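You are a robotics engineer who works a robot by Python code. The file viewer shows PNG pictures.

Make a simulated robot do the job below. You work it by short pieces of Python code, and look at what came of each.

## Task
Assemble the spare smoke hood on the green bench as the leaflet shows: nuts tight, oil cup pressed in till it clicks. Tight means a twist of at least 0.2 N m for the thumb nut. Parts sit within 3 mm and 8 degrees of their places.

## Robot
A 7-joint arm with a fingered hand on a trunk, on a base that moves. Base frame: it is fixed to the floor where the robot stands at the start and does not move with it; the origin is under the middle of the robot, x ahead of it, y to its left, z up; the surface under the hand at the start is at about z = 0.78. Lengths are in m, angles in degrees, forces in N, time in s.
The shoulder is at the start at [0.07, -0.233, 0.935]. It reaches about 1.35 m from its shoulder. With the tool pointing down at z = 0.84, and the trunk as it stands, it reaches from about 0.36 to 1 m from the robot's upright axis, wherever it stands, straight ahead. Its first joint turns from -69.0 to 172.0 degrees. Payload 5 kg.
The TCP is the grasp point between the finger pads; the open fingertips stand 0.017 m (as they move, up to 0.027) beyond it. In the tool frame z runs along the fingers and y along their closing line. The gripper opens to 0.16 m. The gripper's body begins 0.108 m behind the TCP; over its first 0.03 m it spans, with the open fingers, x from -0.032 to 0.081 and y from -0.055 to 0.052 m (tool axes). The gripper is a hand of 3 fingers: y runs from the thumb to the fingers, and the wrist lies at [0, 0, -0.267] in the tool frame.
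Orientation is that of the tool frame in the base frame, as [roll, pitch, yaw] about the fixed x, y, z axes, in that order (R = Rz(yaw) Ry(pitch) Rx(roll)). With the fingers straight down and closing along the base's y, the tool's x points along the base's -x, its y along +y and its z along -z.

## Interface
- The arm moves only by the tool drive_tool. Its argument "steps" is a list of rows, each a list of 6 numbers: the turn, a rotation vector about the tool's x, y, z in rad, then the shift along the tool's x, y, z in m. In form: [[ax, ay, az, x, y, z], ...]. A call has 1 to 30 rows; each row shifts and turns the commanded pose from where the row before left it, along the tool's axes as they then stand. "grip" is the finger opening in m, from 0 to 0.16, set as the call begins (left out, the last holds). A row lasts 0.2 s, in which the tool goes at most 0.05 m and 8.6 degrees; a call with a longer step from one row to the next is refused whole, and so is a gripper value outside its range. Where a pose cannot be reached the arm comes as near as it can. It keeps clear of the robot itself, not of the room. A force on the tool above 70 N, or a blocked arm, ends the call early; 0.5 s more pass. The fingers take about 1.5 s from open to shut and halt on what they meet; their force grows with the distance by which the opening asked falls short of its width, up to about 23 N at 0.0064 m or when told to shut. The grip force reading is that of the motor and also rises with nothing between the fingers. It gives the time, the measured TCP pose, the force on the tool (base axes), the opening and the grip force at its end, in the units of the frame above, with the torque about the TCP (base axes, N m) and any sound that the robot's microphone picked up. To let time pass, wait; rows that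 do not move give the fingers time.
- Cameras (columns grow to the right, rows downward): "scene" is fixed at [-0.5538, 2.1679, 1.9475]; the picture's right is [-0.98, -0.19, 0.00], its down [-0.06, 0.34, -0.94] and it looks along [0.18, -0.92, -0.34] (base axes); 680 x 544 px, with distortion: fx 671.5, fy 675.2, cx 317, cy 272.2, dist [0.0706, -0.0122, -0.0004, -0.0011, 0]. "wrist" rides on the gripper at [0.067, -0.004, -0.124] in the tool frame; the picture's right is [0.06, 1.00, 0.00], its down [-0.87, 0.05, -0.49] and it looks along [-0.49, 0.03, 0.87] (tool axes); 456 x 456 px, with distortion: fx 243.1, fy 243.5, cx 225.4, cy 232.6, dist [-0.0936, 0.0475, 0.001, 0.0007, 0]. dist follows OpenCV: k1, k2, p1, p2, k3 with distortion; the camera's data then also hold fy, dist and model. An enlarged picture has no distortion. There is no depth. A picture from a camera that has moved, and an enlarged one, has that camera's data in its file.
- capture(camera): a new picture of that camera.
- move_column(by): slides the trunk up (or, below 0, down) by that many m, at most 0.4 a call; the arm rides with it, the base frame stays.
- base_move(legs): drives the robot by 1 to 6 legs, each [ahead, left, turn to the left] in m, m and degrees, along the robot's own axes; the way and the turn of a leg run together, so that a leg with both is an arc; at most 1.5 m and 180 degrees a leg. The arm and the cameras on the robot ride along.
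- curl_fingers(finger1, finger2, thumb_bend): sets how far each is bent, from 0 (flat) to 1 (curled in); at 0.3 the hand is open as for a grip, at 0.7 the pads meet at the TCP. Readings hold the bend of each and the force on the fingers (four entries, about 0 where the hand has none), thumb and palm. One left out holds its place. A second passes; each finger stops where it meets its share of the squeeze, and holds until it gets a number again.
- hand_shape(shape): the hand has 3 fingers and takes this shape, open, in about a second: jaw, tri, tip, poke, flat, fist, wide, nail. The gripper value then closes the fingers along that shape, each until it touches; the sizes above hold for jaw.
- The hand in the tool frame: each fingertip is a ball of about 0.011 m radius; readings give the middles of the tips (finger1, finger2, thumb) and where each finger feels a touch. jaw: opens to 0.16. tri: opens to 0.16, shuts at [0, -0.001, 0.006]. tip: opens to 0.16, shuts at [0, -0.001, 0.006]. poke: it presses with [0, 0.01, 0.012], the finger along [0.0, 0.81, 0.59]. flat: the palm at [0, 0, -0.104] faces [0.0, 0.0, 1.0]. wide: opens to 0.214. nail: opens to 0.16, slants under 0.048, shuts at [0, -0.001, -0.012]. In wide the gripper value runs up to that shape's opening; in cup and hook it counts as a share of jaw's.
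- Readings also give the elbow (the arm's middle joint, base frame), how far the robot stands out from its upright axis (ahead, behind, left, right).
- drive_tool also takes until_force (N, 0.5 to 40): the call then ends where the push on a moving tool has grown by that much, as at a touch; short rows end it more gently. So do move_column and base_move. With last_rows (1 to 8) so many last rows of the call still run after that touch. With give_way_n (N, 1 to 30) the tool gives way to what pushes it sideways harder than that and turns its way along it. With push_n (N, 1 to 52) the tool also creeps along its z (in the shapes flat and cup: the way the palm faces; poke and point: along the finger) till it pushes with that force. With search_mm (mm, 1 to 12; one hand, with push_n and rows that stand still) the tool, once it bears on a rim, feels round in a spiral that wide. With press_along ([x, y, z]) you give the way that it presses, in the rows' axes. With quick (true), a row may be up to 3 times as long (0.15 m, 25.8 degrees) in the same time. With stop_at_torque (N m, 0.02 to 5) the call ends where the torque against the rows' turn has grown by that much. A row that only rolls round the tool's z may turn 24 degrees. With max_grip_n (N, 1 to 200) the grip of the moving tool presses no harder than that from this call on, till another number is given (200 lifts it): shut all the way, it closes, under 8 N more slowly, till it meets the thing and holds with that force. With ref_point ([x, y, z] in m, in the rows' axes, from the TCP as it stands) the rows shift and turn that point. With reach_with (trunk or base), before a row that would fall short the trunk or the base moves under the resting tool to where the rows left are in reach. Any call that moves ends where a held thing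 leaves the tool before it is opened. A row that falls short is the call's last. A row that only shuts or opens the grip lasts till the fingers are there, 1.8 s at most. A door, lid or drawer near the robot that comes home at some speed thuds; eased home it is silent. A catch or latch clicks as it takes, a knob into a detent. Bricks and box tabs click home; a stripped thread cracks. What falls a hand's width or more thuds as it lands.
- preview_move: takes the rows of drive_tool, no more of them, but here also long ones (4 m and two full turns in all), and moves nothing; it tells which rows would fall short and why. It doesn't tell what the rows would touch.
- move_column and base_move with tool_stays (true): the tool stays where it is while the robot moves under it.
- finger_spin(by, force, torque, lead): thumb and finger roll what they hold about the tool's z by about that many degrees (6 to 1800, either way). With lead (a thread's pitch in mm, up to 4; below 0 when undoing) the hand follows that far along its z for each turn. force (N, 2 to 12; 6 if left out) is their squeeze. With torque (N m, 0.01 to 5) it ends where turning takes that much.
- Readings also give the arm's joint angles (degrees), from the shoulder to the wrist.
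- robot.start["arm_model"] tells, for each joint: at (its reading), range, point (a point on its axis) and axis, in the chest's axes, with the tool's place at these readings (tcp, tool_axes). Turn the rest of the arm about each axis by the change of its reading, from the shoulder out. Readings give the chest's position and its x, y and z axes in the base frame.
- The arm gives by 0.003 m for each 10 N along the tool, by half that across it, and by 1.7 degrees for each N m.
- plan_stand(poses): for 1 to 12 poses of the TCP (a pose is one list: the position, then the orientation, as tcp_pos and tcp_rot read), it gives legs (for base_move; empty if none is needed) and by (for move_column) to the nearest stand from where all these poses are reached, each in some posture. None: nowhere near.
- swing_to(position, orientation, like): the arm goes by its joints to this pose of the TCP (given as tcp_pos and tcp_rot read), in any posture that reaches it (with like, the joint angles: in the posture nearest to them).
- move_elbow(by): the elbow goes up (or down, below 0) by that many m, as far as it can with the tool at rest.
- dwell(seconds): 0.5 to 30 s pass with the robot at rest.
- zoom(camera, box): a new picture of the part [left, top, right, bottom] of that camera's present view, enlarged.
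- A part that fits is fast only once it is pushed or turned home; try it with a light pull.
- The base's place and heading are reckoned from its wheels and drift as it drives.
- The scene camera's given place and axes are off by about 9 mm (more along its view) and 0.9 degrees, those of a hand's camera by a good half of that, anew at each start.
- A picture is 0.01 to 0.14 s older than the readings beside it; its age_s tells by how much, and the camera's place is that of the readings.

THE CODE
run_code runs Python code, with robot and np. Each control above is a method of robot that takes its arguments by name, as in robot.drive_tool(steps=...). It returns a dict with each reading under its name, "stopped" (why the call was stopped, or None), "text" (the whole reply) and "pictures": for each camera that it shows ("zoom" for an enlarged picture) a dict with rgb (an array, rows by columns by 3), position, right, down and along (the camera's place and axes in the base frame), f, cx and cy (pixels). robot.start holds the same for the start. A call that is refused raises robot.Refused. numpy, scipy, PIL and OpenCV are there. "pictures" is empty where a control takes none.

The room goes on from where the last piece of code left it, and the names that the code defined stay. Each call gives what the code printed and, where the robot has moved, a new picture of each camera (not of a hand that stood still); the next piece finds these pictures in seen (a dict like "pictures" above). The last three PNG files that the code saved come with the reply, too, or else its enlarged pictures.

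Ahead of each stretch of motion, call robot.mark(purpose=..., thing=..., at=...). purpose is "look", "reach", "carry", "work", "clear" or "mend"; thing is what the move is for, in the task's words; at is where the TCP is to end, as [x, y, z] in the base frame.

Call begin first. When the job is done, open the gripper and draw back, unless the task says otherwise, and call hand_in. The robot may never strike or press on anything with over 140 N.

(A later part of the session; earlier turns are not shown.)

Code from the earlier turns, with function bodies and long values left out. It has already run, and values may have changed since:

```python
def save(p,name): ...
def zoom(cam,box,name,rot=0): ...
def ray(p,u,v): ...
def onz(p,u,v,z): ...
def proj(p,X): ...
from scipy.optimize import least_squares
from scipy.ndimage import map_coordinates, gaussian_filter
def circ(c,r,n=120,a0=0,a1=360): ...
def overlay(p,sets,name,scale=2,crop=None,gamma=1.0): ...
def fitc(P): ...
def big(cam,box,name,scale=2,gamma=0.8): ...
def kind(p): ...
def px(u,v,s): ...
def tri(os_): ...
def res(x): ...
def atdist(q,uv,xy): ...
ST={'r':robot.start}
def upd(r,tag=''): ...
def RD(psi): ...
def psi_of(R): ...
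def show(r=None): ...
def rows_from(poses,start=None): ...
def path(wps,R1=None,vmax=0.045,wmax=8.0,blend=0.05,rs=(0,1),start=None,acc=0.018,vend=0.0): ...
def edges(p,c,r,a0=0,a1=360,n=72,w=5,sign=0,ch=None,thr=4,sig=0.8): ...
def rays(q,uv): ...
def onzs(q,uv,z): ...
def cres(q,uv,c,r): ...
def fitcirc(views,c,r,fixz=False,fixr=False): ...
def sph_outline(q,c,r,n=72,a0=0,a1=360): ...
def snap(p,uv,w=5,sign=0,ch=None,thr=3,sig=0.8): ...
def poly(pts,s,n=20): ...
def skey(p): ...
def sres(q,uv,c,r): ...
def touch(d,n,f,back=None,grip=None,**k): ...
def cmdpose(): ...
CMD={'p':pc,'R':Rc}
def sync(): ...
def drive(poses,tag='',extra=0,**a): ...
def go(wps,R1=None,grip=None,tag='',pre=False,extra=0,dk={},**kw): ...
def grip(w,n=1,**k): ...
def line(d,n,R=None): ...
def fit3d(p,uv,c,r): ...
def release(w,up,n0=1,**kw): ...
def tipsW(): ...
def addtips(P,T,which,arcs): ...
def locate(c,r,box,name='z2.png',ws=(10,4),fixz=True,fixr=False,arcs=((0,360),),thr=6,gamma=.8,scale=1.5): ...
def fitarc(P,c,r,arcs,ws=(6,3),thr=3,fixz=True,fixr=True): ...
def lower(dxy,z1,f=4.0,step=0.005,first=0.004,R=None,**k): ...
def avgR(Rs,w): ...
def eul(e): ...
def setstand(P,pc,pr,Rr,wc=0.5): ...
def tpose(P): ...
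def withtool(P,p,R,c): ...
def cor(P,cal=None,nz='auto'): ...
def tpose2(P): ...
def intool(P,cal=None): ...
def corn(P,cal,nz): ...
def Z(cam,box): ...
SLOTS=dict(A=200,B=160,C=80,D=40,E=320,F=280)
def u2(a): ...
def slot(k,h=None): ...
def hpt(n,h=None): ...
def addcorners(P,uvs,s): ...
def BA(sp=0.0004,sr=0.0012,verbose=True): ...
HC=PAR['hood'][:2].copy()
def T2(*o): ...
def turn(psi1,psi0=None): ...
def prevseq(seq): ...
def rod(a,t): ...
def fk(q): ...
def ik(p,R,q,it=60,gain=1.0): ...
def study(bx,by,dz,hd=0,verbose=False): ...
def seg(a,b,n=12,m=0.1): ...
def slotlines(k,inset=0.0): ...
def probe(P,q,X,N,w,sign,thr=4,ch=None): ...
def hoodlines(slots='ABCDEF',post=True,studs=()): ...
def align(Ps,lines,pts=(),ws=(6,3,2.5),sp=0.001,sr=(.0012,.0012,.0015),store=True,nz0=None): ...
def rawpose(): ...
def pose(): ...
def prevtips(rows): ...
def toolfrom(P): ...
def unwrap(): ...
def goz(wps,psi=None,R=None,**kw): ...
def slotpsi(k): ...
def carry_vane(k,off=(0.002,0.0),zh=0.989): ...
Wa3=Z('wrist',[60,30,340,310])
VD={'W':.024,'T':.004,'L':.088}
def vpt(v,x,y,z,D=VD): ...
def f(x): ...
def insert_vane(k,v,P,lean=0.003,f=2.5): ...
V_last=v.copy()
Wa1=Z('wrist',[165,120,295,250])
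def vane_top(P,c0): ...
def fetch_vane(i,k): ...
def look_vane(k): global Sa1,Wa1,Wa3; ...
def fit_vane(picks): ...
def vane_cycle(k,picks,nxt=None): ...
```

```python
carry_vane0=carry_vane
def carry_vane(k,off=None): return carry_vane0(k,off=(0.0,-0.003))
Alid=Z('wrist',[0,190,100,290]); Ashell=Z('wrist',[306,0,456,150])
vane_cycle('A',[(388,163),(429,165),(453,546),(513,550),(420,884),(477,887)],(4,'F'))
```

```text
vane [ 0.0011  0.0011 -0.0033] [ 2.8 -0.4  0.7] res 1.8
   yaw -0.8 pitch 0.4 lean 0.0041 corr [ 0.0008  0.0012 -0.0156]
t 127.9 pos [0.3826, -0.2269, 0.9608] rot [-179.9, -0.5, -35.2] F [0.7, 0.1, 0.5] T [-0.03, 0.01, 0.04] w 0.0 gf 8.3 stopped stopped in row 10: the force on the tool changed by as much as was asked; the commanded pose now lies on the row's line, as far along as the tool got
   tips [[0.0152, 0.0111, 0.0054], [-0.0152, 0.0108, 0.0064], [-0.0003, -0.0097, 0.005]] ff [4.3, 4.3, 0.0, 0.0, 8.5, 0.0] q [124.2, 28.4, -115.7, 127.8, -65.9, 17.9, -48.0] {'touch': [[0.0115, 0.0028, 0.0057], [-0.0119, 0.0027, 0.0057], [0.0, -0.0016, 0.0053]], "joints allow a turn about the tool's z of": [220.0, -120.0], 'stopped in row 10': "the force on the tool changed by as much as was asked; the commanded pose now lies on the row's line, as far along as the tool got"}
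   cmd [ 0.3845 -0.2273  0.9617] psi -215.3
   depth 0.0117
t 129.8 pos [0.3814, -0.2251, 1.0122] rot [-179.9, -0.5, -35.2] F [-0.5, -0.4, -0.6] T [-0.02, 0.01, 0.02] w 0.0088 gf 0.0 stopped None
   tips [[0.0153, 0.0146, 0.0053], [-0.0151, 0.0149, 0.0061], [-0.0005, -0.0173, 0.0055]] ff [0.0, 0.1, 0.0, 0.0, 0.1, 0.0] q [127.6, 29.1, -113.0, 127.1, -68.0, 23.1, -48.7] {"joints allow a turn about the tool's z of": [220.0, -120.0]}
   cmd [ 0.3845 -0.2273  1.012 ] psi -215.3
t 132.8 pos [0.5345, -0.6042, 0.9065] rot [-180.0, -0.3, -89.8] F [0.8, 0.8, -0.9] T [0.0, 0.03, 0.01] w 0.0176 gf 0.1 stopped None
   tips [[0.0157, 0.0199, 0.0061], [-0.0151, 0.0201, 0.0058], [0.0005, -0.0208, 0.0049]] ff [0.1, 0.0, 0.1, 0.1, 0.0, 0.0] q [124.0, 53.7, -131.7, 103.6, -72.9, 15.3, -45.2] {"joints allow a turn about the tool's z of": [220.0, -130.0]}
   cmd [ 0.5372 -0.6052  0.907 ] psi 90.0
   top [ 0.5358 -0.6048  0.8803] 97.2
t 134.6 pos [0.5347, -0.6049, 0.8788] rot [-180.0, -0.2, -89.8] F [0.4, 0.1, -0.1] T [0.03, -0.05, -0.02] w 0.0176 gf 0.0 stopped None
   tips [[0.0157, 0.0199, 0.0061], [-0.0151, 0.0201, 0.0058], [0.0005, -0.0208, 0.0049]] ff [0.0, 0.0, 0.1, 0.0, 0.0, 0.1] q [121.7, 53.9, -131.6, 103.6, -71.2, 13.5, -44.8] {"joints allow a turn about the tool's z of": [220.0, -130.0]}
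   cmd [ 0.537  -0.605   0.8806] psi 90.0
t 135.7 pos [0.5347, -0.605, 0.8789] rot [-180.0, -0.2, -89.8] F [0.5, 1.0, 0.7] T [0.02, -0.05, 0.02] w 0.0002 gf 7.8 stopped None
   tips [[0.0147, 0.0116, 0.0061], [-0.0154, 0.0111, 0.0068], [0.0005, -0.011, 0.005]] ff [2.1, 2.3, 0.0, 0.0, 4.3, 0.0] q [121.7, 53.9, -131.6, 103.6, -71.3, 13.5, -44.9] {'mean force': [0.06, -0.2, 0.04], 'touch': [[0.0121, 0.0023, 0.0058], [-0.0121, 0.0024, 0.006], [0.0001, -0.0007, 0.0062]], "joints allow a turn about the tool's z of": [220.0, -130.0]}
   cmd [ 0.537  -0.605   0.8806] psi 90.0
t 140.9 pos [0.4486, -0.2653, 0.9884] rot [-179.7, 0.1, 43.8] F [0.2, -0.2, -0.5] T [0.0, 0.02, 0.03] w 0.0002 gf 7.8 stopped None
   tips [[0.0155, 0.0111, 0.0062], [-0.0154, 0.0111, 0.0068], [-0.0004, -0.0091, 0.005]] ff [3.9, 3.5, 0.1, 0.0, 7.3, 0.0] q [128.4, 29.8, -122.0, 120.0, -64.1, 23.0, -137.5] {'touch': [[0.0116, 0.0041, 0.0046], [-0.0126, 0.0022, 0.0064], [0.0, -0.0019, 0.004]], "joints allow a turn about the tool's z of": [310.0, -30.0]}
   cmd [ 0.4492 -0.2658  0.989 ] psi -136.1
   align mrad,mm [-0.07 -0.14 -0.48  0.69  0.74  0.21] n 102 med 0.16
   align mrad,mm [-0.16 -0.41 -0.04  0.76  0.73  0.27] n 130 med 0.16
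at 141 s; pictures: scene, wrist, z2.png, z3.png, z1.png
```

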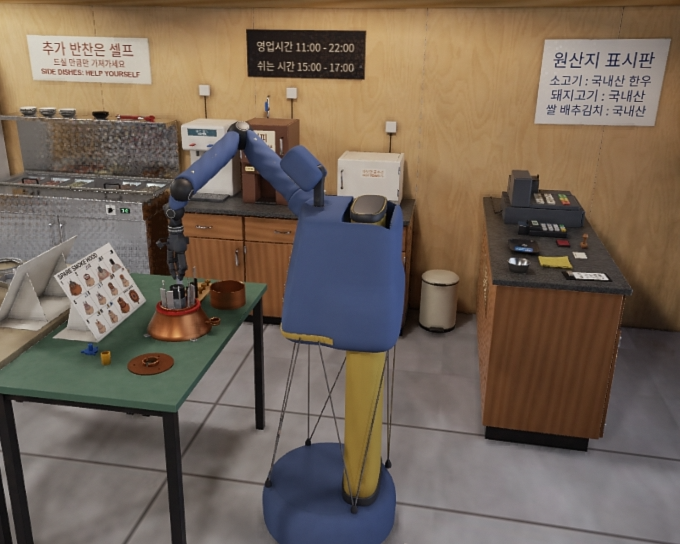

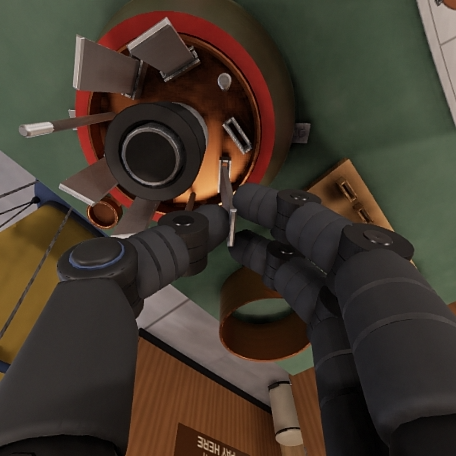

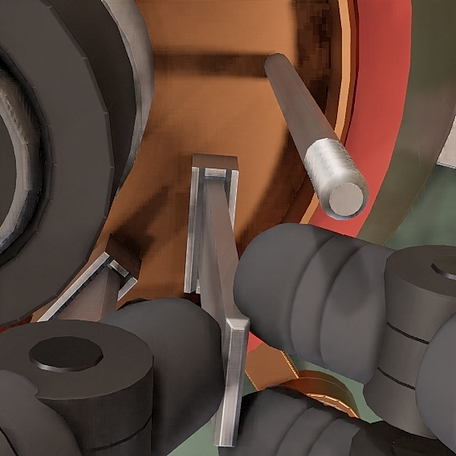

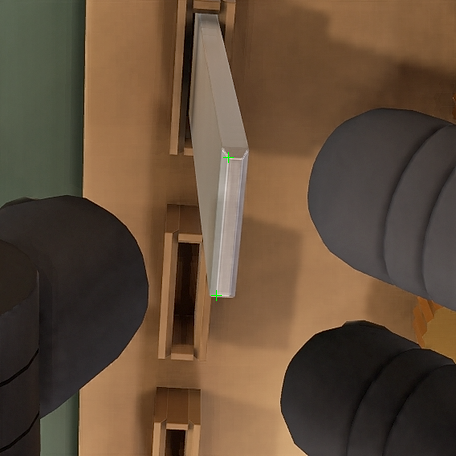

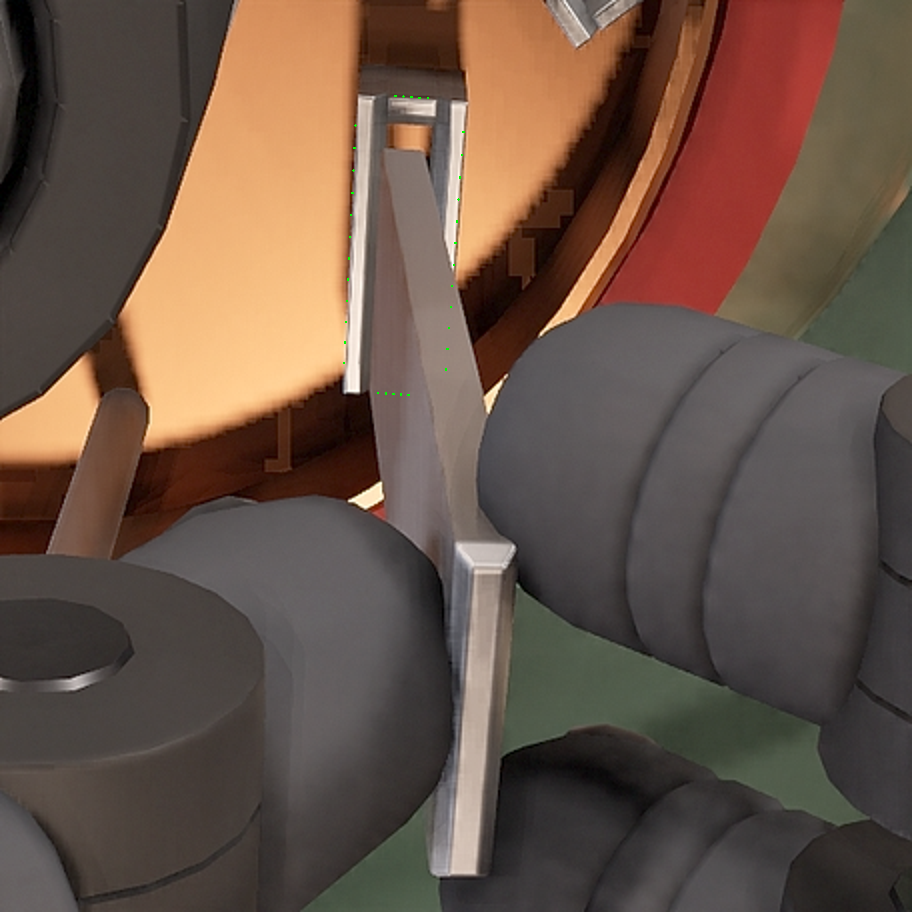

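```python
def carry_vane(k,off=None,zh=0.989):
    c,a=slot(k); psi=slotpsi(k); tgt=c-RD(psi)@np.array([0.0008,-0.003,0]); p0=CMD['p'].copy()
    robot.mark(purpose='carry',thing='vane',at=[float(tgt[0]),float(tgt[1]),0.962])
    wps=[[p0[0],p0[1],1.0],[(p0[0]+tgt[0])/2,(p0[1]+tgt[1])/2,1.10],[tgt[0],tgt[1],1.10],[tgt[0],tgt[1],zh]]
    ps=path(wps,([0,0,np.radians(psi-CMD['psi'])],RD(psi)),start=(CMD['p'],CMD['R']),blend=[.08,.08,.035],rs=(.06,.88),acc=0.013,wmax=8.45)
    t=robot.preview_move(steps=rows_from(ps[:30],(CMD['p'],CMD['R'])))['text']; print(len(ps)); assert t.startswith('every'),t
    while ps:
        r=drive(ps[:30],'carry'); ps=ps[30:]
        if r['stopped']: break
    CMD['psi']=psi; unwrap(); return r
vane_cycle('F',[(384,149),(423,152),(455,542),(515,545),(430,875),(489,878)],(5,'E'))
```

```text
vane [ 0.0011  0.0015 -0.0024] [ 3.2  0.3 -0.7] res 0.9
   yaw 0.5 pitch -0.3 lean 0.0053 corr [-0.0009 -0.0016 -0.0144]
t 143.5 pos [0.4466, -0.2648, 0.9612] rot [-179.8, 0.1, 43.7] F [0.1, 0.1, -0.2] T [0.01, 0.02, 0.0] w 0.0001 gf 7.6 stopped stopped in row 10: the force on the tool changed by as much as was asked; the commanded pose now lies on the row's line, as far along as the tool got
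   tips [[0.0155, 0.0111, 0.0062], [-0.0154, 0.0111, 0.0068], [-0.0004, -0.0091, 0.005]] ff [4.2, 4.6, 0.1, 0.0, 8.5, 0.0] q [126.7, 29.5, -123.1, 120.7, -62.7, 20.4, -136.8] {'touch': [[0.0121, 0.0028, 0.0051], [-0.0121, 0.0032, 0.006], [-0.0001, -0.0008, 0.0058]], "joints allow a turn about the tool's z of": [310.0, -40.0], 'stopped in row 10': "the force on the tool changed by as much as was asked; the commanded pose now lies on the row's line, as far along as the tool got"}
   cmd [ 0.447  -0.2658  0.9616] psi -136.7
   depth 0.013
t 145.4 pos [0.4452, -0.265, 1.0116] rot [-179.8, 0.0, 43.7] F [-0.3, 0.4, -0.7] T [0.0, 0.01, 0.0] w 0.0082 gf 0.1 stopped None
   tips [[0.0155, 0.016, 0.0069], [-0.015, 0.0148, 0.0053], [0.0007, -0.0169, 0.0049]] ff [0.0, 0.0, 0.0, 0.0, 0.1, 0.1] q [130.1, 30.2, -121.2, 120.1, -65.1, 24.9, -137.7] {"joints allow a turn about the tool's z of": [310.0, -30.0]}
   cmd [ 0.447  -0.2658  1.012 ] psi -136.7
t 149.7 pos [0.5374, -0.6546, 0.906] rot [179.8, 0.2, -89.7] F [0.0, 0.5, -0.2] T [0.04, 0.0, 0.01] w 0.0172 gf 0.0 stopped None
   tips [[0.0145, 0.0195, 0.0071], [-0.0151, 0.0203, 0.0057], [0.0005, -0.0211, 0.0047]] ff [0.0, 0.1, 0.0, 0.0, 0.0, 0.0] q [124.4, 56.6, -132.7, 100.4, -74.0, 15.3, -51.1] {"joints allow a turn about the tool's z of": [220.0, -120.0]}
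   cmd [ 0.5372 -0.6552  0.907 ] psi 90.0
   top [ 0.5364 -0.6548  0.8803] 93.8
t 151.4 pos [0.5375, -0.6529, 0.8791] rot [180.0, 0.3, -89.7] F [1.0, 0.0, 0.4] T [-0.01, 0.06, 0.02] w 0.0172 gf 0.0 stopped None
   tips [[0.0145, 0.0195, 0.0071], [-0.0151, 0.0203, 0.0057], [0.0005, -0.0211, 0.0047]] ff [0.1, 0.0, 0.0, 0.1, 0.0, 0.0] q [122.7, 56.5, -133.7, 100.6, -71.5, 14.1, -50.5] {"joints allow a turn about the tool's z of": [220.0, -120.0]}
   cmd [ 0.5376 -0.6546  0.88  ] psi -269.9
t 152.5 pos [0.537, -0.6531, 0.8788] rot [179.9, 0.3, -89.7] F [0.4, 0.3, 0.0] T [-0.02, 0.02, -0.07] w 0.0 gf 8.2 stopped None
   tips [[0.0143, 0.0104, 0.0072], [-0.015, 0.0114, 0.0071], [-0.0002, -0.0115, 0.0059]] ff [2.5, 1.1, 0.0, 0.1, 3.8, 0.1] q [122.7, 56.5, -133.7, 100.6, -71.6, 14.1, -50.5] {'mean force': [-0.06, 0.09, 0.32], 'touch': [[0.0127, 0.002, 0.0072], [-0.0111, 0.0032, 0.0067], [0.0001, -0.0022, 0.0061]], "joints allow a turn about the tool's z of": [220.0, -120.0]}
   cmd [ 0.5376 -0.6546  0.88  ] psi -269.9
27
t 158.5 pos [0.4816, -0.2449, 0.9894] rot [179.9, -0.2, 83.9] F [-0.1, -0.2, 0.4] T [-0.01, 0.0, -0.02] w 0.0 gf 5.7 stopped None
   tips [[0.0148, 0.0103, 0.0065], [-0.0154, 0.0111, 0.0058], [-0.0005, -0.0111, 0.0044]] ff [3.4, 3.4, 0.0, 0.1, 6.6, 0.0] q [142.5, 13.5, -146.7, 116.8, -34.5, 30.1, -171.6] {'touch': [[0.0134, 0.0005, 0.0064], [-0.0104, 0.0036, 0.0062], [0.0008, -0.0015, 0.0064]], "joints allow a turn about the tool's z of": [350.0, 0.0]}
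   cmd [ 0.4831 -0.2465  0.989 ] psi -96.1
   align mrad,mm [ 0.02  0.03 -0.03 -0.14  0.46  0.28] n 46 med 0.06
   align mrad,mm [ 0.2   0.08  0.07 -0.16  0.46  0.19] n 77 med 0.09
at 158 s; pictures: scene, wrist, z2.png, z3.png, z1.png
```

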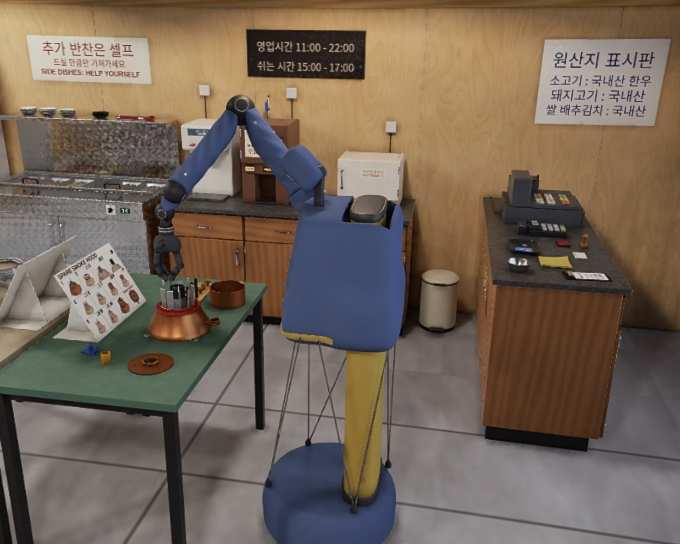

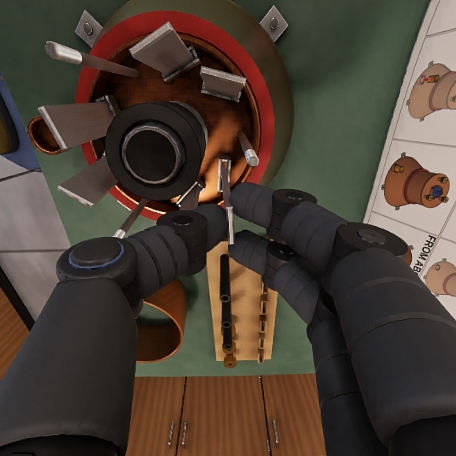

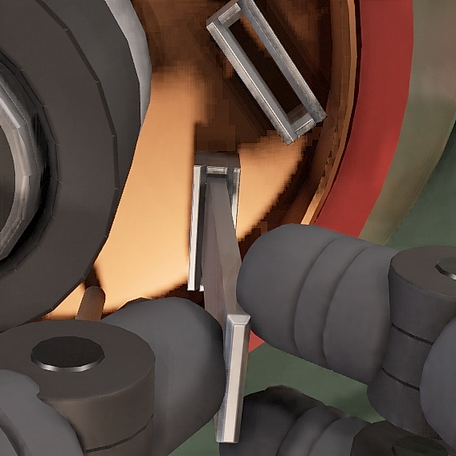

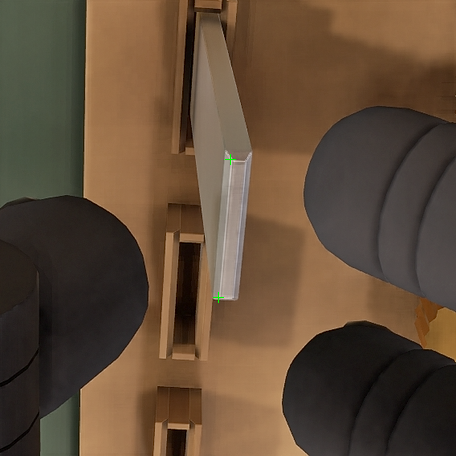

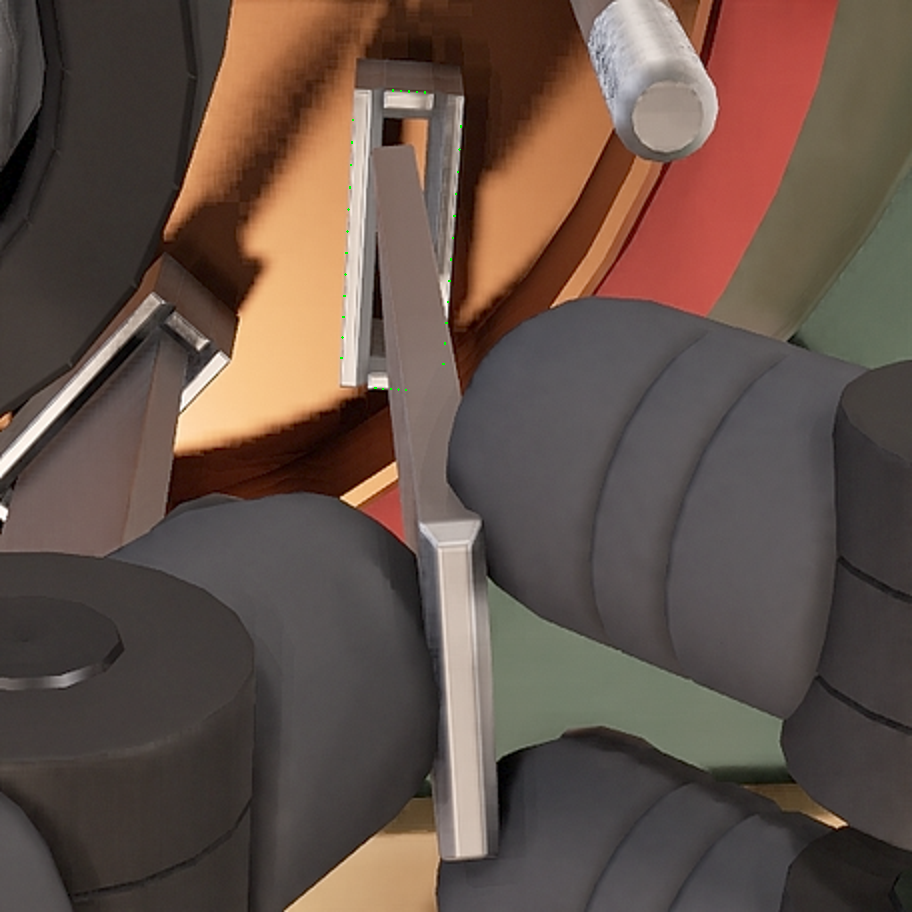

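```python
Eshell=Z('wrist',[110,260,210,370]); Erack=Z('wrist',[195,260,295,380])
vane_cycle('E',[(373,148),(414,146),(420,522),(481,519),(438,860),(497,857)])
def handspheres(w):
    S=[]; yf=w/2+.0105; yt=-w/2-.012
    for x in(-.015,.015):
        S+=[(x,yf+.0218*t,.006-.0153*t,.0108) for t in np.linspace(0,1,6)]+[(x,yf+.0218,-.0093,.0135),(x,yf+.005,.0145,.004)]
    S+=[(0,yt-.014*t,.005-.0225*t,.0122) for t in np.linspace(0,1,6)]+[(0,yt-.014,-.0175,.015),(0,yt-.009,.0125,.004)]
    return np.array(S)
OB=[]
for k in SLOTS:
    c,a=slot(k); OB+=[[*(c+u2(a)*s+u2(a+np.pi/2)*l)[:2],.9632] for s in np.linspace(-.012,.012,9) for l in(-.0045,0,.0052)]
OB=np.r_[OB,circ([*HC,.9615],.0297,60),circ([*HC,.964],.017,30)]
def zmin(xy,psi,ws=(.004,.016),off=(0,.003),m=.0012):
    z=0; R=RD(psi); o=np.r_[xy,0]-R@np.array([*off,0])
    for w in ws:
        S=handspheres(w); C_=S[:,:3]@R.T+o
        d2=((C_[:,None,:2]-OB[None,:,:2])**2).sum(2); r2=((S[:,3]+m)**2)[:,None]
        z=max(z,np.where(d2<r2,OB[None,:,2]+np.sqrt(np.clip(r2-d2,0,None))-C_[:,None,2],0).max())
    return z
for n in('s0','s120','s240'): print(n,[(ps,round(zmin(hpt(n)[:2],ps),3)) for ps in range(-45,226,15)])
```

```text
vane [ 0.0025  0.0006 -0.0024] [ 2.4 -0.3 -6.9] res 0.9
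   yaw 6.8 pitch -0.0 lean 0.0036 corr [-0.0005 -0.0022 -0.0146]
t 160.9 pos [0.4806, -0.2487, 0.9614] rot [-180.0, 0.1, 77.1] F [-0.9, 0.4, -0.8] T [-0.01, -0.04, -0.04] w 0.0 gf 7.0 stopped stopped in row 10: the force on the tool changed by as much as was asked; the commanded pose now lies on the row's line, as far along as the tool got
   tips [[0.014, 0.0099, 0.0065], [-0.0154, 0.0111, 0.0058], [-0.0005, -0.0111, 0.0044]] ff [3.2, 3.6, 0.0, 0.2, 6.6, 0.0] q [133.0, 21.5, -134.6, 116.3, -50.4, 24.7, -169.3] {'touch': [[0.0138, 0.0011, 0.006], [-0.0087, 0.0037, 0.0057], [0.0008, -0.0011, 0.0059]], "joints allow a turn about the tool's z of": [340.0, 0.0], 'stopped in row 10': "the force on the tool changed by as much as was asked; the commanded pose now lies on the row's line, as far along as the tool got"}
   cmd [ 0.4821 -0.2485  0.9621] psi -102.9
   depth 0.0122
s0 [(-45, np.float64(0.98)), (-30, np.float64(0.982)), (-15, np.float64(0.981)), (0, np.float64(0.977)), (15, np.float64(0.972)), (30, np.float64(0.977)), (45, np.float64(0.982)), (60, np.float64(0.98)), (75, np.float64(0.974)), (90, np.float64(0.978)), (105, np.float64(0.982)), (120, np.float64(0.983)), (135, np.float64(0.979)), (150, np.float64(0.976)), (165, np.float64(0.976)), (180, np.float64(0.982)), (195, np.float64(0.983)), (210, np.float64(0.98)), (225, np.float64(0.977))]
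s120 [(-45, np.float64(0.983)), (-30, np.float64(0.98)), (-15, np.float64(0.977)), (0, np.float64(0.977)), (15, np.float64(0.979)), (30, np.float64(0.979)), (45, np.float64(0.979)), (60, np.float64(0.975)), (75, np.float64(0.98)), (90, np.float64(0.982)), (105, np.float64(0.981)), (120, np.float64(0.977)), (135, np.float64(0.972)), (150, np.float64(0.977)), (165, np.float64(0.982)), (180, np.float64(0.98)), (195, np.float64(0.974)), (210, np.float64(0.978)), (225, np.float64(0.982))]
s240 [(-45, np.float64(0.974)), (-30, np.float64(0.978)), (-15, np.float64(0.982)), (0, np.float64(0.983)), (15, np.float64(0.979)), (30, np.float64(0.976)), (45, np.float64(0.976)), (60, np.float64(0.982)), (75, np.float64(0.983)), (90, np.float64(0.98)), (105, np.float64(0.977)), (120, np.float64(0.977)), (135, np.float64(0.979)), (150, np.float64(0.979)), (165, np.float64(0.979)), (180, np.float64(0.975)), (195, np.float64(0.98)), (210, np.float64(0.982)), (225, np.float64(0.981))]
at 161 s; pictures: scene, wrist, z2.png
```

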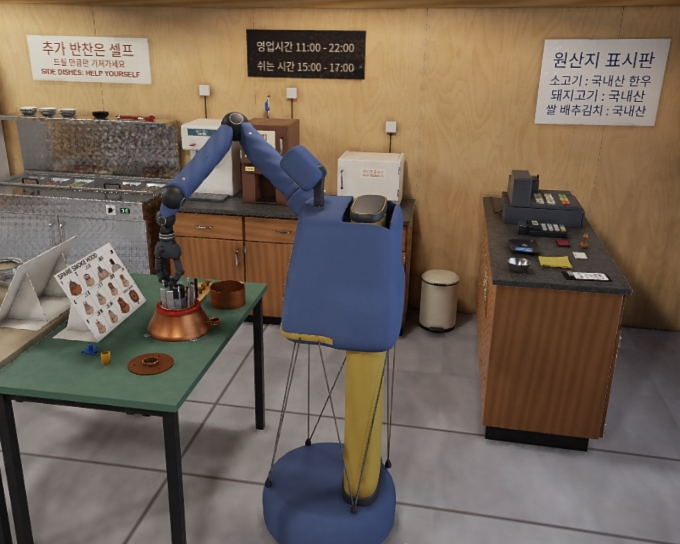

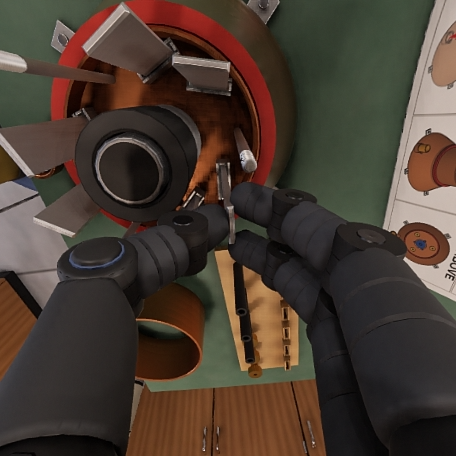

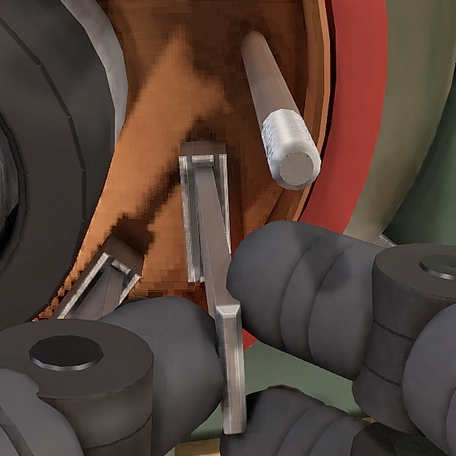

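```python
def spacer_top(P,c0):
    c=np.array(c0,float); q=cor(P); g=gaussian_filter(P['rgb'].astype(float).mean(2),1.0); best=None
    def val(X): uv=proj(q,X); return map_coordinates(g,[uv[:,1],uv[:,0]],order=1)
    A,B=circ([0,0,0],.0057,24),circ([0,0,0],.002,12)
    for dx in np.arange(-.005,.0051,.0004):
        for dy in np.arange(-.005,.0051,.0004):
            cc=c+[dx,dy,0]; a=val(A+cc); s=np.percentile(a,15)-val(B+cc).mean()-a.std()
            if best is None or s>best[0]: best=(s,cc)
    c=best[1]
    for w in(5,3):
        e=edges(P,c,.007,n=60,w=w,thr=2); c,r,m=fitcirc([(P,e)],c,.007,fixz=True,fixr=True)
    return c,best[0],m,e
def goto_spacer(i,w=0.009,what='vane'):
    y=-.4050-.0502*i; p0=CMD['p'].copy(); x=.4738+.00425
    robot.mark(purpose='clear',thing=what,at=[float(p0[0]),float(p0[1]),1.012])
    release(w,[0,0,1.012-p0[2]],vend=0.01)
    robot.mark(purpose='reach',thing='spacer tube',at=[x,y,0.8805])
    goz([[(p0[0]+x)/2,(p0[1]+y)/2,1.025],[x,y,.985],[x,y,.91]],90,blend=[.08,.05],grip=0.026,rs=(0.0,.9),wmax=8.4)
    P=Z('wrist',[190,170,280,260]); c,s,m,e=spacer_top(P,[.4738,y,.883]); print('   top',c.round(4),round(s,1),round(m,2))
    overlay(cor(P),[e,circ(c,.007)],'z3.png',1.2,gamma=.6); return c,s,m,P
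c,s,m,Psp=goto_spacer(0)
Sa1=Z('scene',[155,270,205,320]); overlay(Sa1,[],'z2.png',1.3,gamma=.8)
```

```text
t 162.8 pos [0.4814, -0.2478, 1.0123] rot [-180.0, 0.1, 77.1] F [0.7, 0.5, -0.6] T [0.03, -0.02, -0.03] w 0.0082 gf 0.2 stopped None
   tips [[0.0149, 0.0147, 0.0074], [-0.0146, 0.0156, 0.0063], [0.0005, -0.0164, 0.0059]] ff [0.0, 0.0, 0.0, 0.0, 0.0, 0.0] q [136.5, 22.1, -133.1, 115.4, -52.5, 29.2, -170.3] {"joints allow a turn about the tool's z of": [350.0, 0.0]}
   cmd [ 0.4821 -0.2485  1.012 ] psi -102.9
t 167.9 pos [0.477, -0.4055, 0.9092] rot [-179.9, 0.0, -89.8] F [0.8, 0.6, 0.0] T [0.05, 0.05, -0.02] w 0.0267 gf 0.0 stopped None
   tips [[0.0151, 0.0242, 0.0056], [-0.0151, 0.0226, 0.0056], [0.0, -0.0243, 0.0043]] ff [0.0, 0.1, 0.0, 0.0, 0.0, 0.0] q [121.4, 43.0, -124.9, 117.8, -68.7, 14.0, -19.5] {"joints allow a turn about the tool's z of": [190.0, -150.0]}
   cmd [ 0.478 -0.405  0.91 ] psi 90.0
   top [ 0.4745 -0.4055  0.883 ] 31.6 0.4
at 168 s; pictures: scene, wrist, z3.png, z2.png
```

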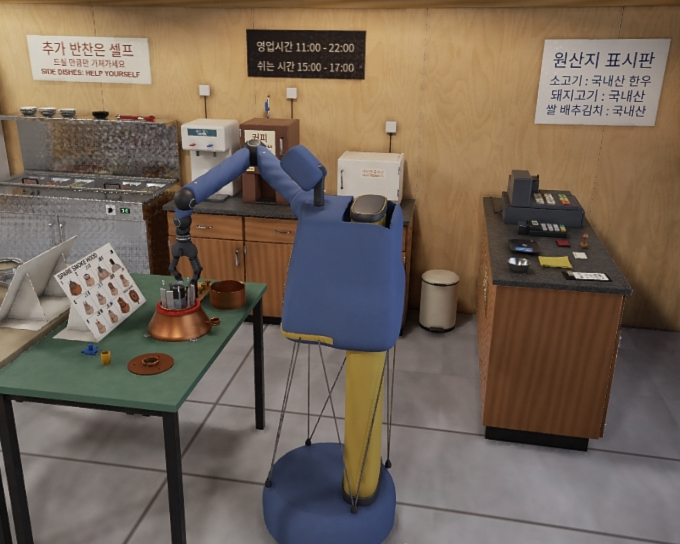

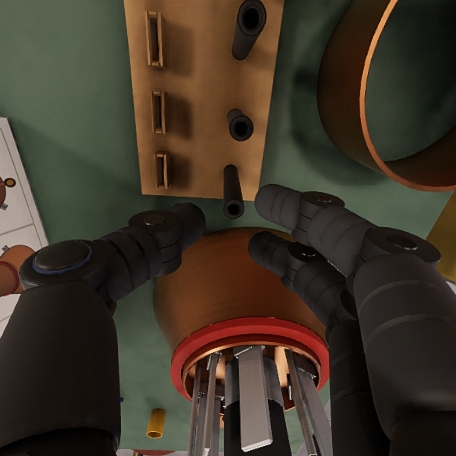

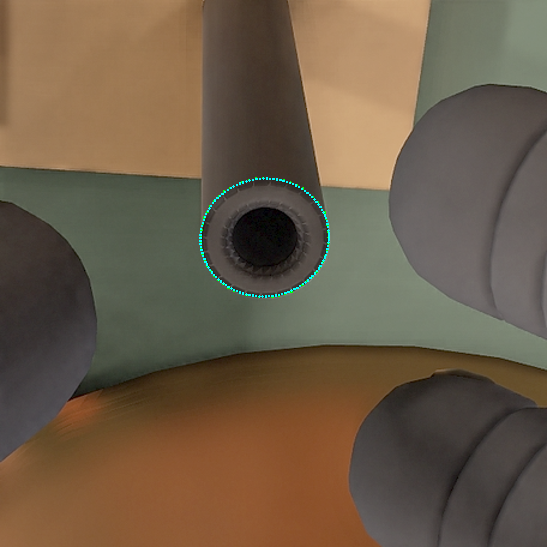

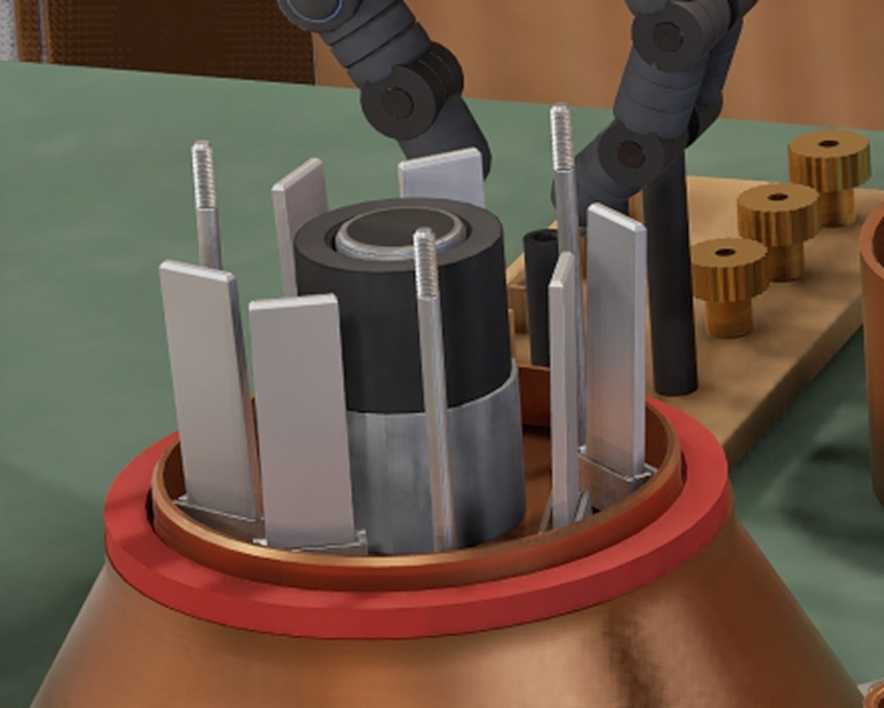

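```python
def pick_spacer(c,P):
    pt,Rt=tpose2(P); d=c-(pt+Rt@np.array([0,.00425,pt[2]-c[2]]))
    r=lower(d[:2],.8803,f=3.0)
    if r['stopped']: return False
    r=grip(0.0,1,max_grip_n=8); return min(r['finger forces'][:2])>0.8
ok=pick_spacer(c,Psp)
P=Z('wrist',[185,150,285,250]); overlay(P,[],'z1.png',1.5,gamma=.6); print(ok)
```

```text
t 169.8 pos [0.4768, -0.4038, 0.8794] rot [180.0, 0.1, -89.8] F [-0.1, -0.3, 0.2] T [-0.01, 0.01, 0.03] w 0.0267 gf 0.0 stopped None
   tips [[0.0151, 0.0242, 0.0056], [-0.0151, 0.0226, 0.0056], [0.0, -0.0243, 0.0043]] ff [0.0, 0.0, 0.0, 0.0, 0.1, 0.0] q [118.7, 42.8, -125.2, 117.5, -67.5, 11.5, -19.5] {"joints allow a turn about the tool's z of": [190.0, -150.0]}
   cmd [ 0.4786 -0.4052  0.8803] psi -269.9
t 171.3 pos [0.4769, -0.4039, 0.8794] rot [180.0, 0.1, -89.8] F [0.4, 0.6, -0.1] T [0.0, 0.0, 0.01] w 0.0004 gf 7.2 stopped None
   tips [[0.0146, 0.0081, 0.0059], [-0.0147, 0.0092, 0.0055], [0.0003, -0.0126, 0.0037]] ff [1.7, 1.5, 0.1, 0.1, 3.0, 0.0] q [118.7, 42.9, -125.2, 117.5, -67.5, 11.4, -19.5] {'mean force': [0.11, -0.01, 0.15], 'touch': [[0.0075, 0.0051, 0.006], [-0.007, 0.0059, 0.0062], [0.0004, -0.0031, 0.0049]], "joints allow a turn about the tool's z of": [190.0, -150.0]}
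   cmd [ 0.4786 -0.4052  0.8803] psi -269.9
True
at 171 s; pictures: scene, wrist, z1.png
```

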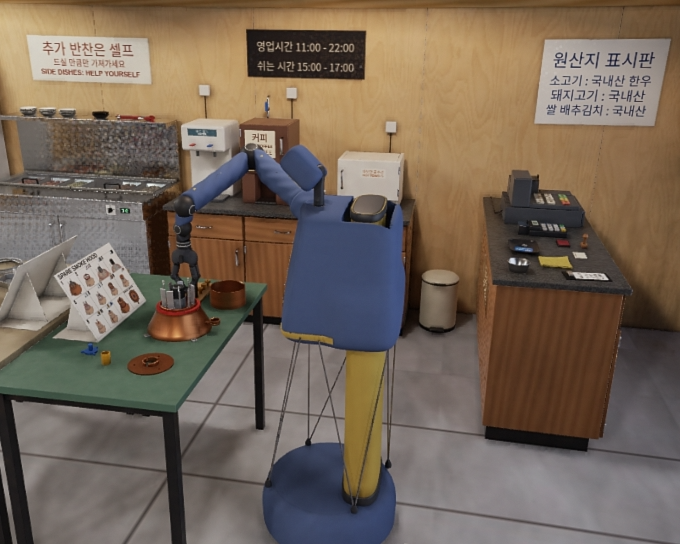

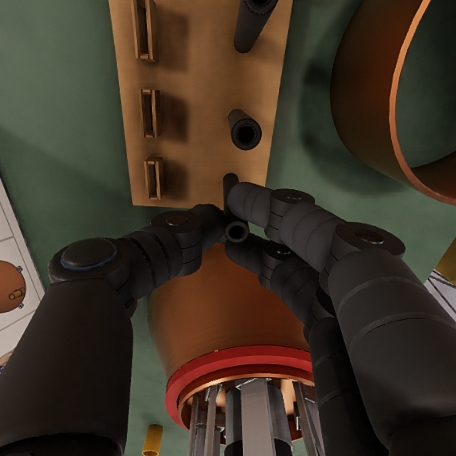

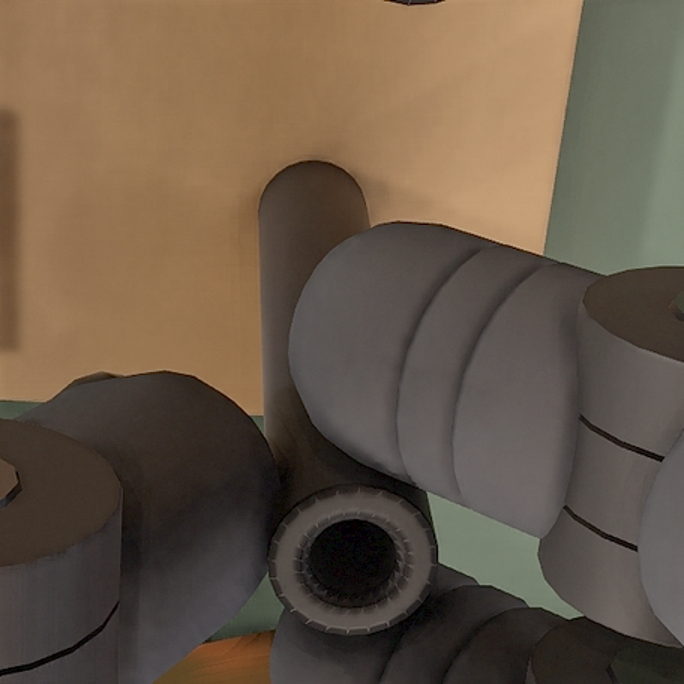

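```python
def carry_spacer(n,foot=(0.0,0.002),R=None):
    global Wa1,Wa3,Sa1
    R=RD(90) if R is None else R
    tgt=hpt(n)-R@np.array([*foot,0.0875]); p0=CMD['p'].copy()
    robot.mark(purpose='carry',thing='spacer tube',at=[float(tgt[0]),float(tgt[1]),0.982])
    r=goz([[p0[0],p0[1],1.10],[tgt[0],tgt[1],1.10],[tgt[0],tgt[1],1.081]],90,R=R,blend=[.09,.03],acc=0.012,rs=(.2,.8))
    Wa1=Z('wrist',[185,160,275,250]); Wa3=Z('wrist',[110,60,340,290]); Sa1=Z('scene',[155,255,205,310])
    return r
r=carry_spacer('s120')
nz,O=align([Wa3],hoodlines(''),ws=(6,2.5),store=False)
overlay(cor(Wa3),[np.array([hpt(n)[:3] for n in('s0','s120','s240','post')]),np.concatenate([X for k in SLOTS for X,N in slotlines(k)])],'z2.png',2,gamma=.7); overlay(Wa1,[],'z1.png',2,gamma=.6); overlay(Sa1,[],'z3.png',1.3,gamma=.8)
```

```text
t 174.6 pos [0.4116, -0.1571, 1.0804] rot [180.0, 0.0, -89.8] F [-0.2, 0.4, -0.8] T [0.04, -0.01, 0.0] w 0.0002 gf 7.5 stopped None
   tips [[0.0148, 0.006, 0.006], [-0.0143, 0.0078, 0.0056], [-0.0002, -0.011, 0.004]] ff [3.3, 3.7, 0.0, 0.0, 5.3, 0.0] q [131.4, 22.3, -110.9, 118.2, -68.1, 31.4, 4.9] {'touch': [[0.0072, 0.0057, 0.0054], [-0.0071, 0.0047, 0.0059], [0.0, -0.0014, 0.004]], "joints allow a turn about the tool's z of": [170.0, -180.0]}
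   cmd [ 0.4127 -0.1582  1.081 ] psi 90.0
   align mrad,mm [-0.08  0.   -0.03 -0.15 -0.32  0.59] n 46 med 0.12
at 175 s; pictures: scene, wrist, z2.png, z1.png, z3.png
```

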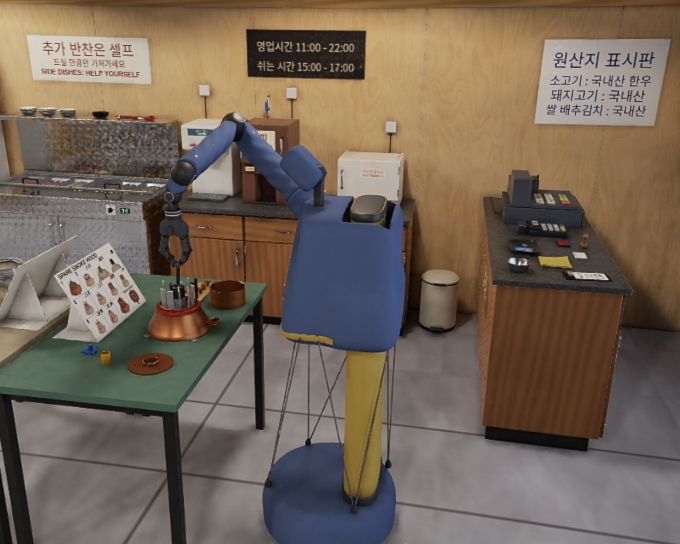

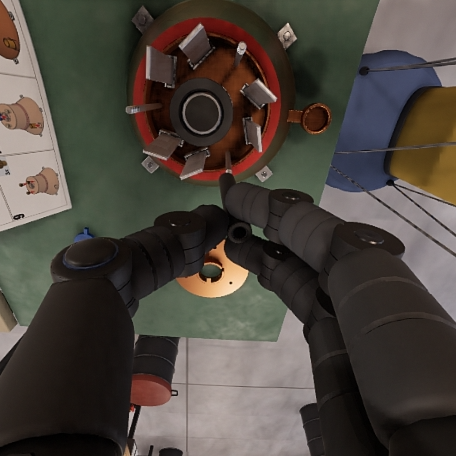

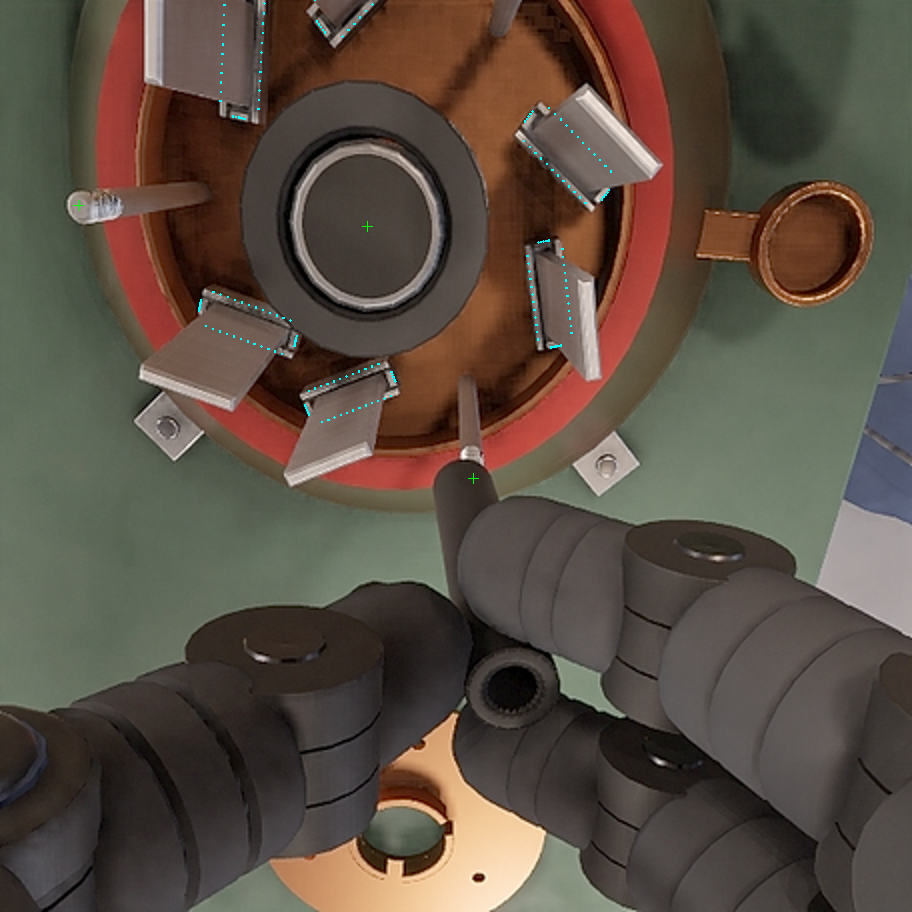

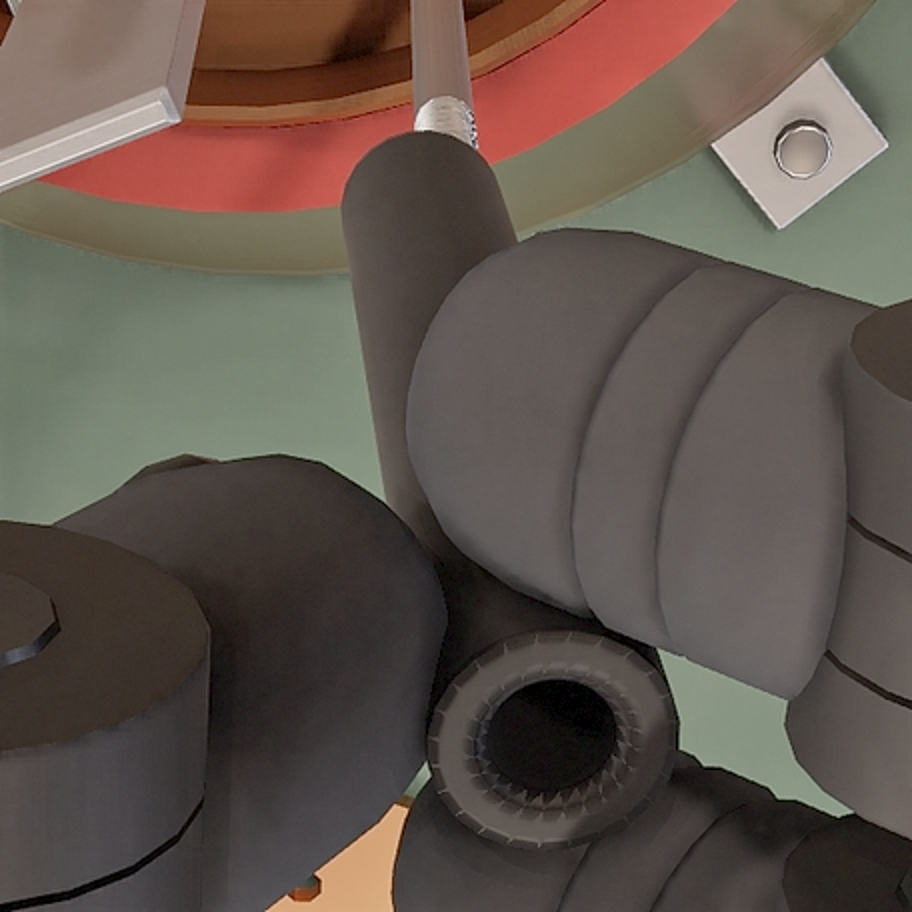

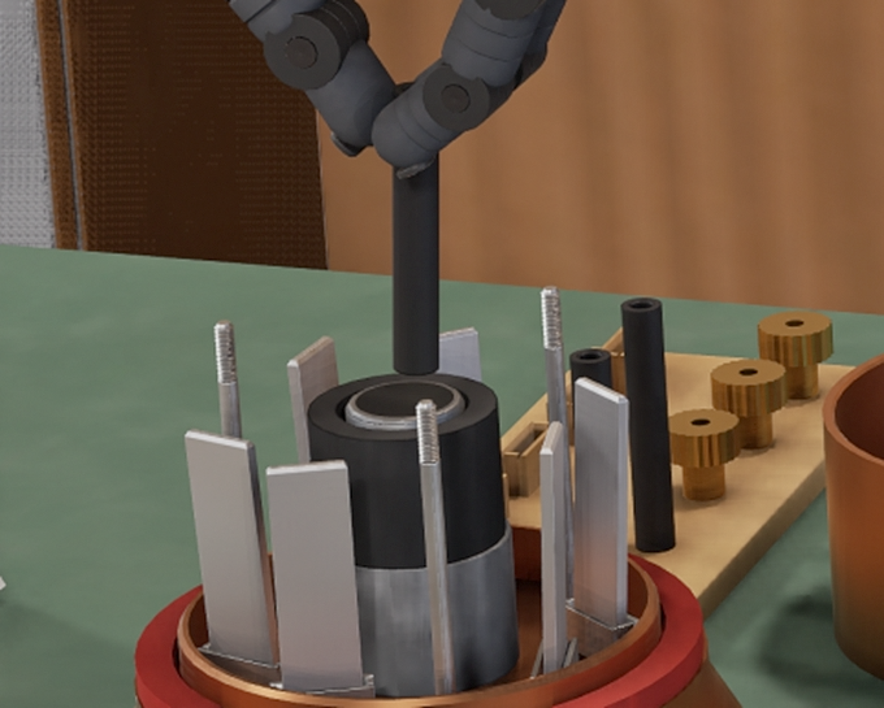

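```python
def shaft(q,c,r,z0,z1,n=14,sign=0):
    v=np.r_[c[:2]-q['position'][:2],0]; D=np.linalg.norm(v); v/=D; t=np.array([-v[1],v[0],0]); s=r/D; out=[]
    for sg in(1,-1):
        N=sg*t*np.sqrt(1-s*s)-v*s; b=np.r_[c[:2],0]+N*r; out.append((seg(b+[0,0,z0],b+[0,0,z1],n,0),N,sign))
    return out
def fit_spacer(n,top_px,foot_px):
    q=cor(Wa1); L=hoodlines('')+shaft(q,hpt(n),.003,.915,.962)
    nz,O=align([Wa3],hoodlines(''),ws=(6,2.5),store=False); nz,O=align([Wa3,Wa1],L,ws=(3,2.5),nz0=nz)
    q=cor(Wa1); pt,Rt=tpose2(Wa1); zt=pt[2]+.0025
    ct=onz(q,*px(*top_px,2),zt); cf=onz(q,*px(*foot_px,2),zt-.09)
    a=np.degrees(np.arctan2(Rt[1,0],Rt[0,0]))
    ct,_,e1,m1=fitarc(Wa1,ct,.007,[(0,360)],ws=(4,2.5),thr=2); cf[2]=ct[2]-.09
    cf,_,e2,m2=fitarc(Wa1,cf,.007,[(a-75,a+75)],ws=(5,3),thr=4)
    top,foot=Rt.T@(ct-pt),Rt.T@(cf-pt); print('   top',top.round(4),'foot',foot.round(4),'res',round(m1,2),round(m2,2),'foot-stud',(cf-hpt(n)).round(4))
    overlay(q,[e1,e2,np.concatenate([X for X,N,s in L[1:]]),np.array([ct,cf,hpt(n)])],'z1.png',1.5,gamma=.6)
    return top,foot
top,foot=fit_spacer('s120',(553,740),(421,205))
q=cor(Sa1); pt,Rt=tpose2(Wa1); overlay(q,[circ(pt+Rt@foot,.007,30),circ(pt+Rt@top,.007,30),hpt('s120')],'z2.png',1.3,gamma=.8)
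```

```text
align mrad,mm [-0.08  0.   -0.03 -0.15 -0.32  0.59] n 46 med 0.12
   align mrad,mm [-0.09  0.08 -0.16 -0.1  -0.31  0.46] n 94 med 0.11
   top [-0.001   0.0061 -0.0025] foot [ 0.0001 -0.0006  0.0875] res 0.59 0.19 foot-stud [ 0.0024 -0.0004  0.009 ]
at 175 s; pictures: z1.png, z2.png
```

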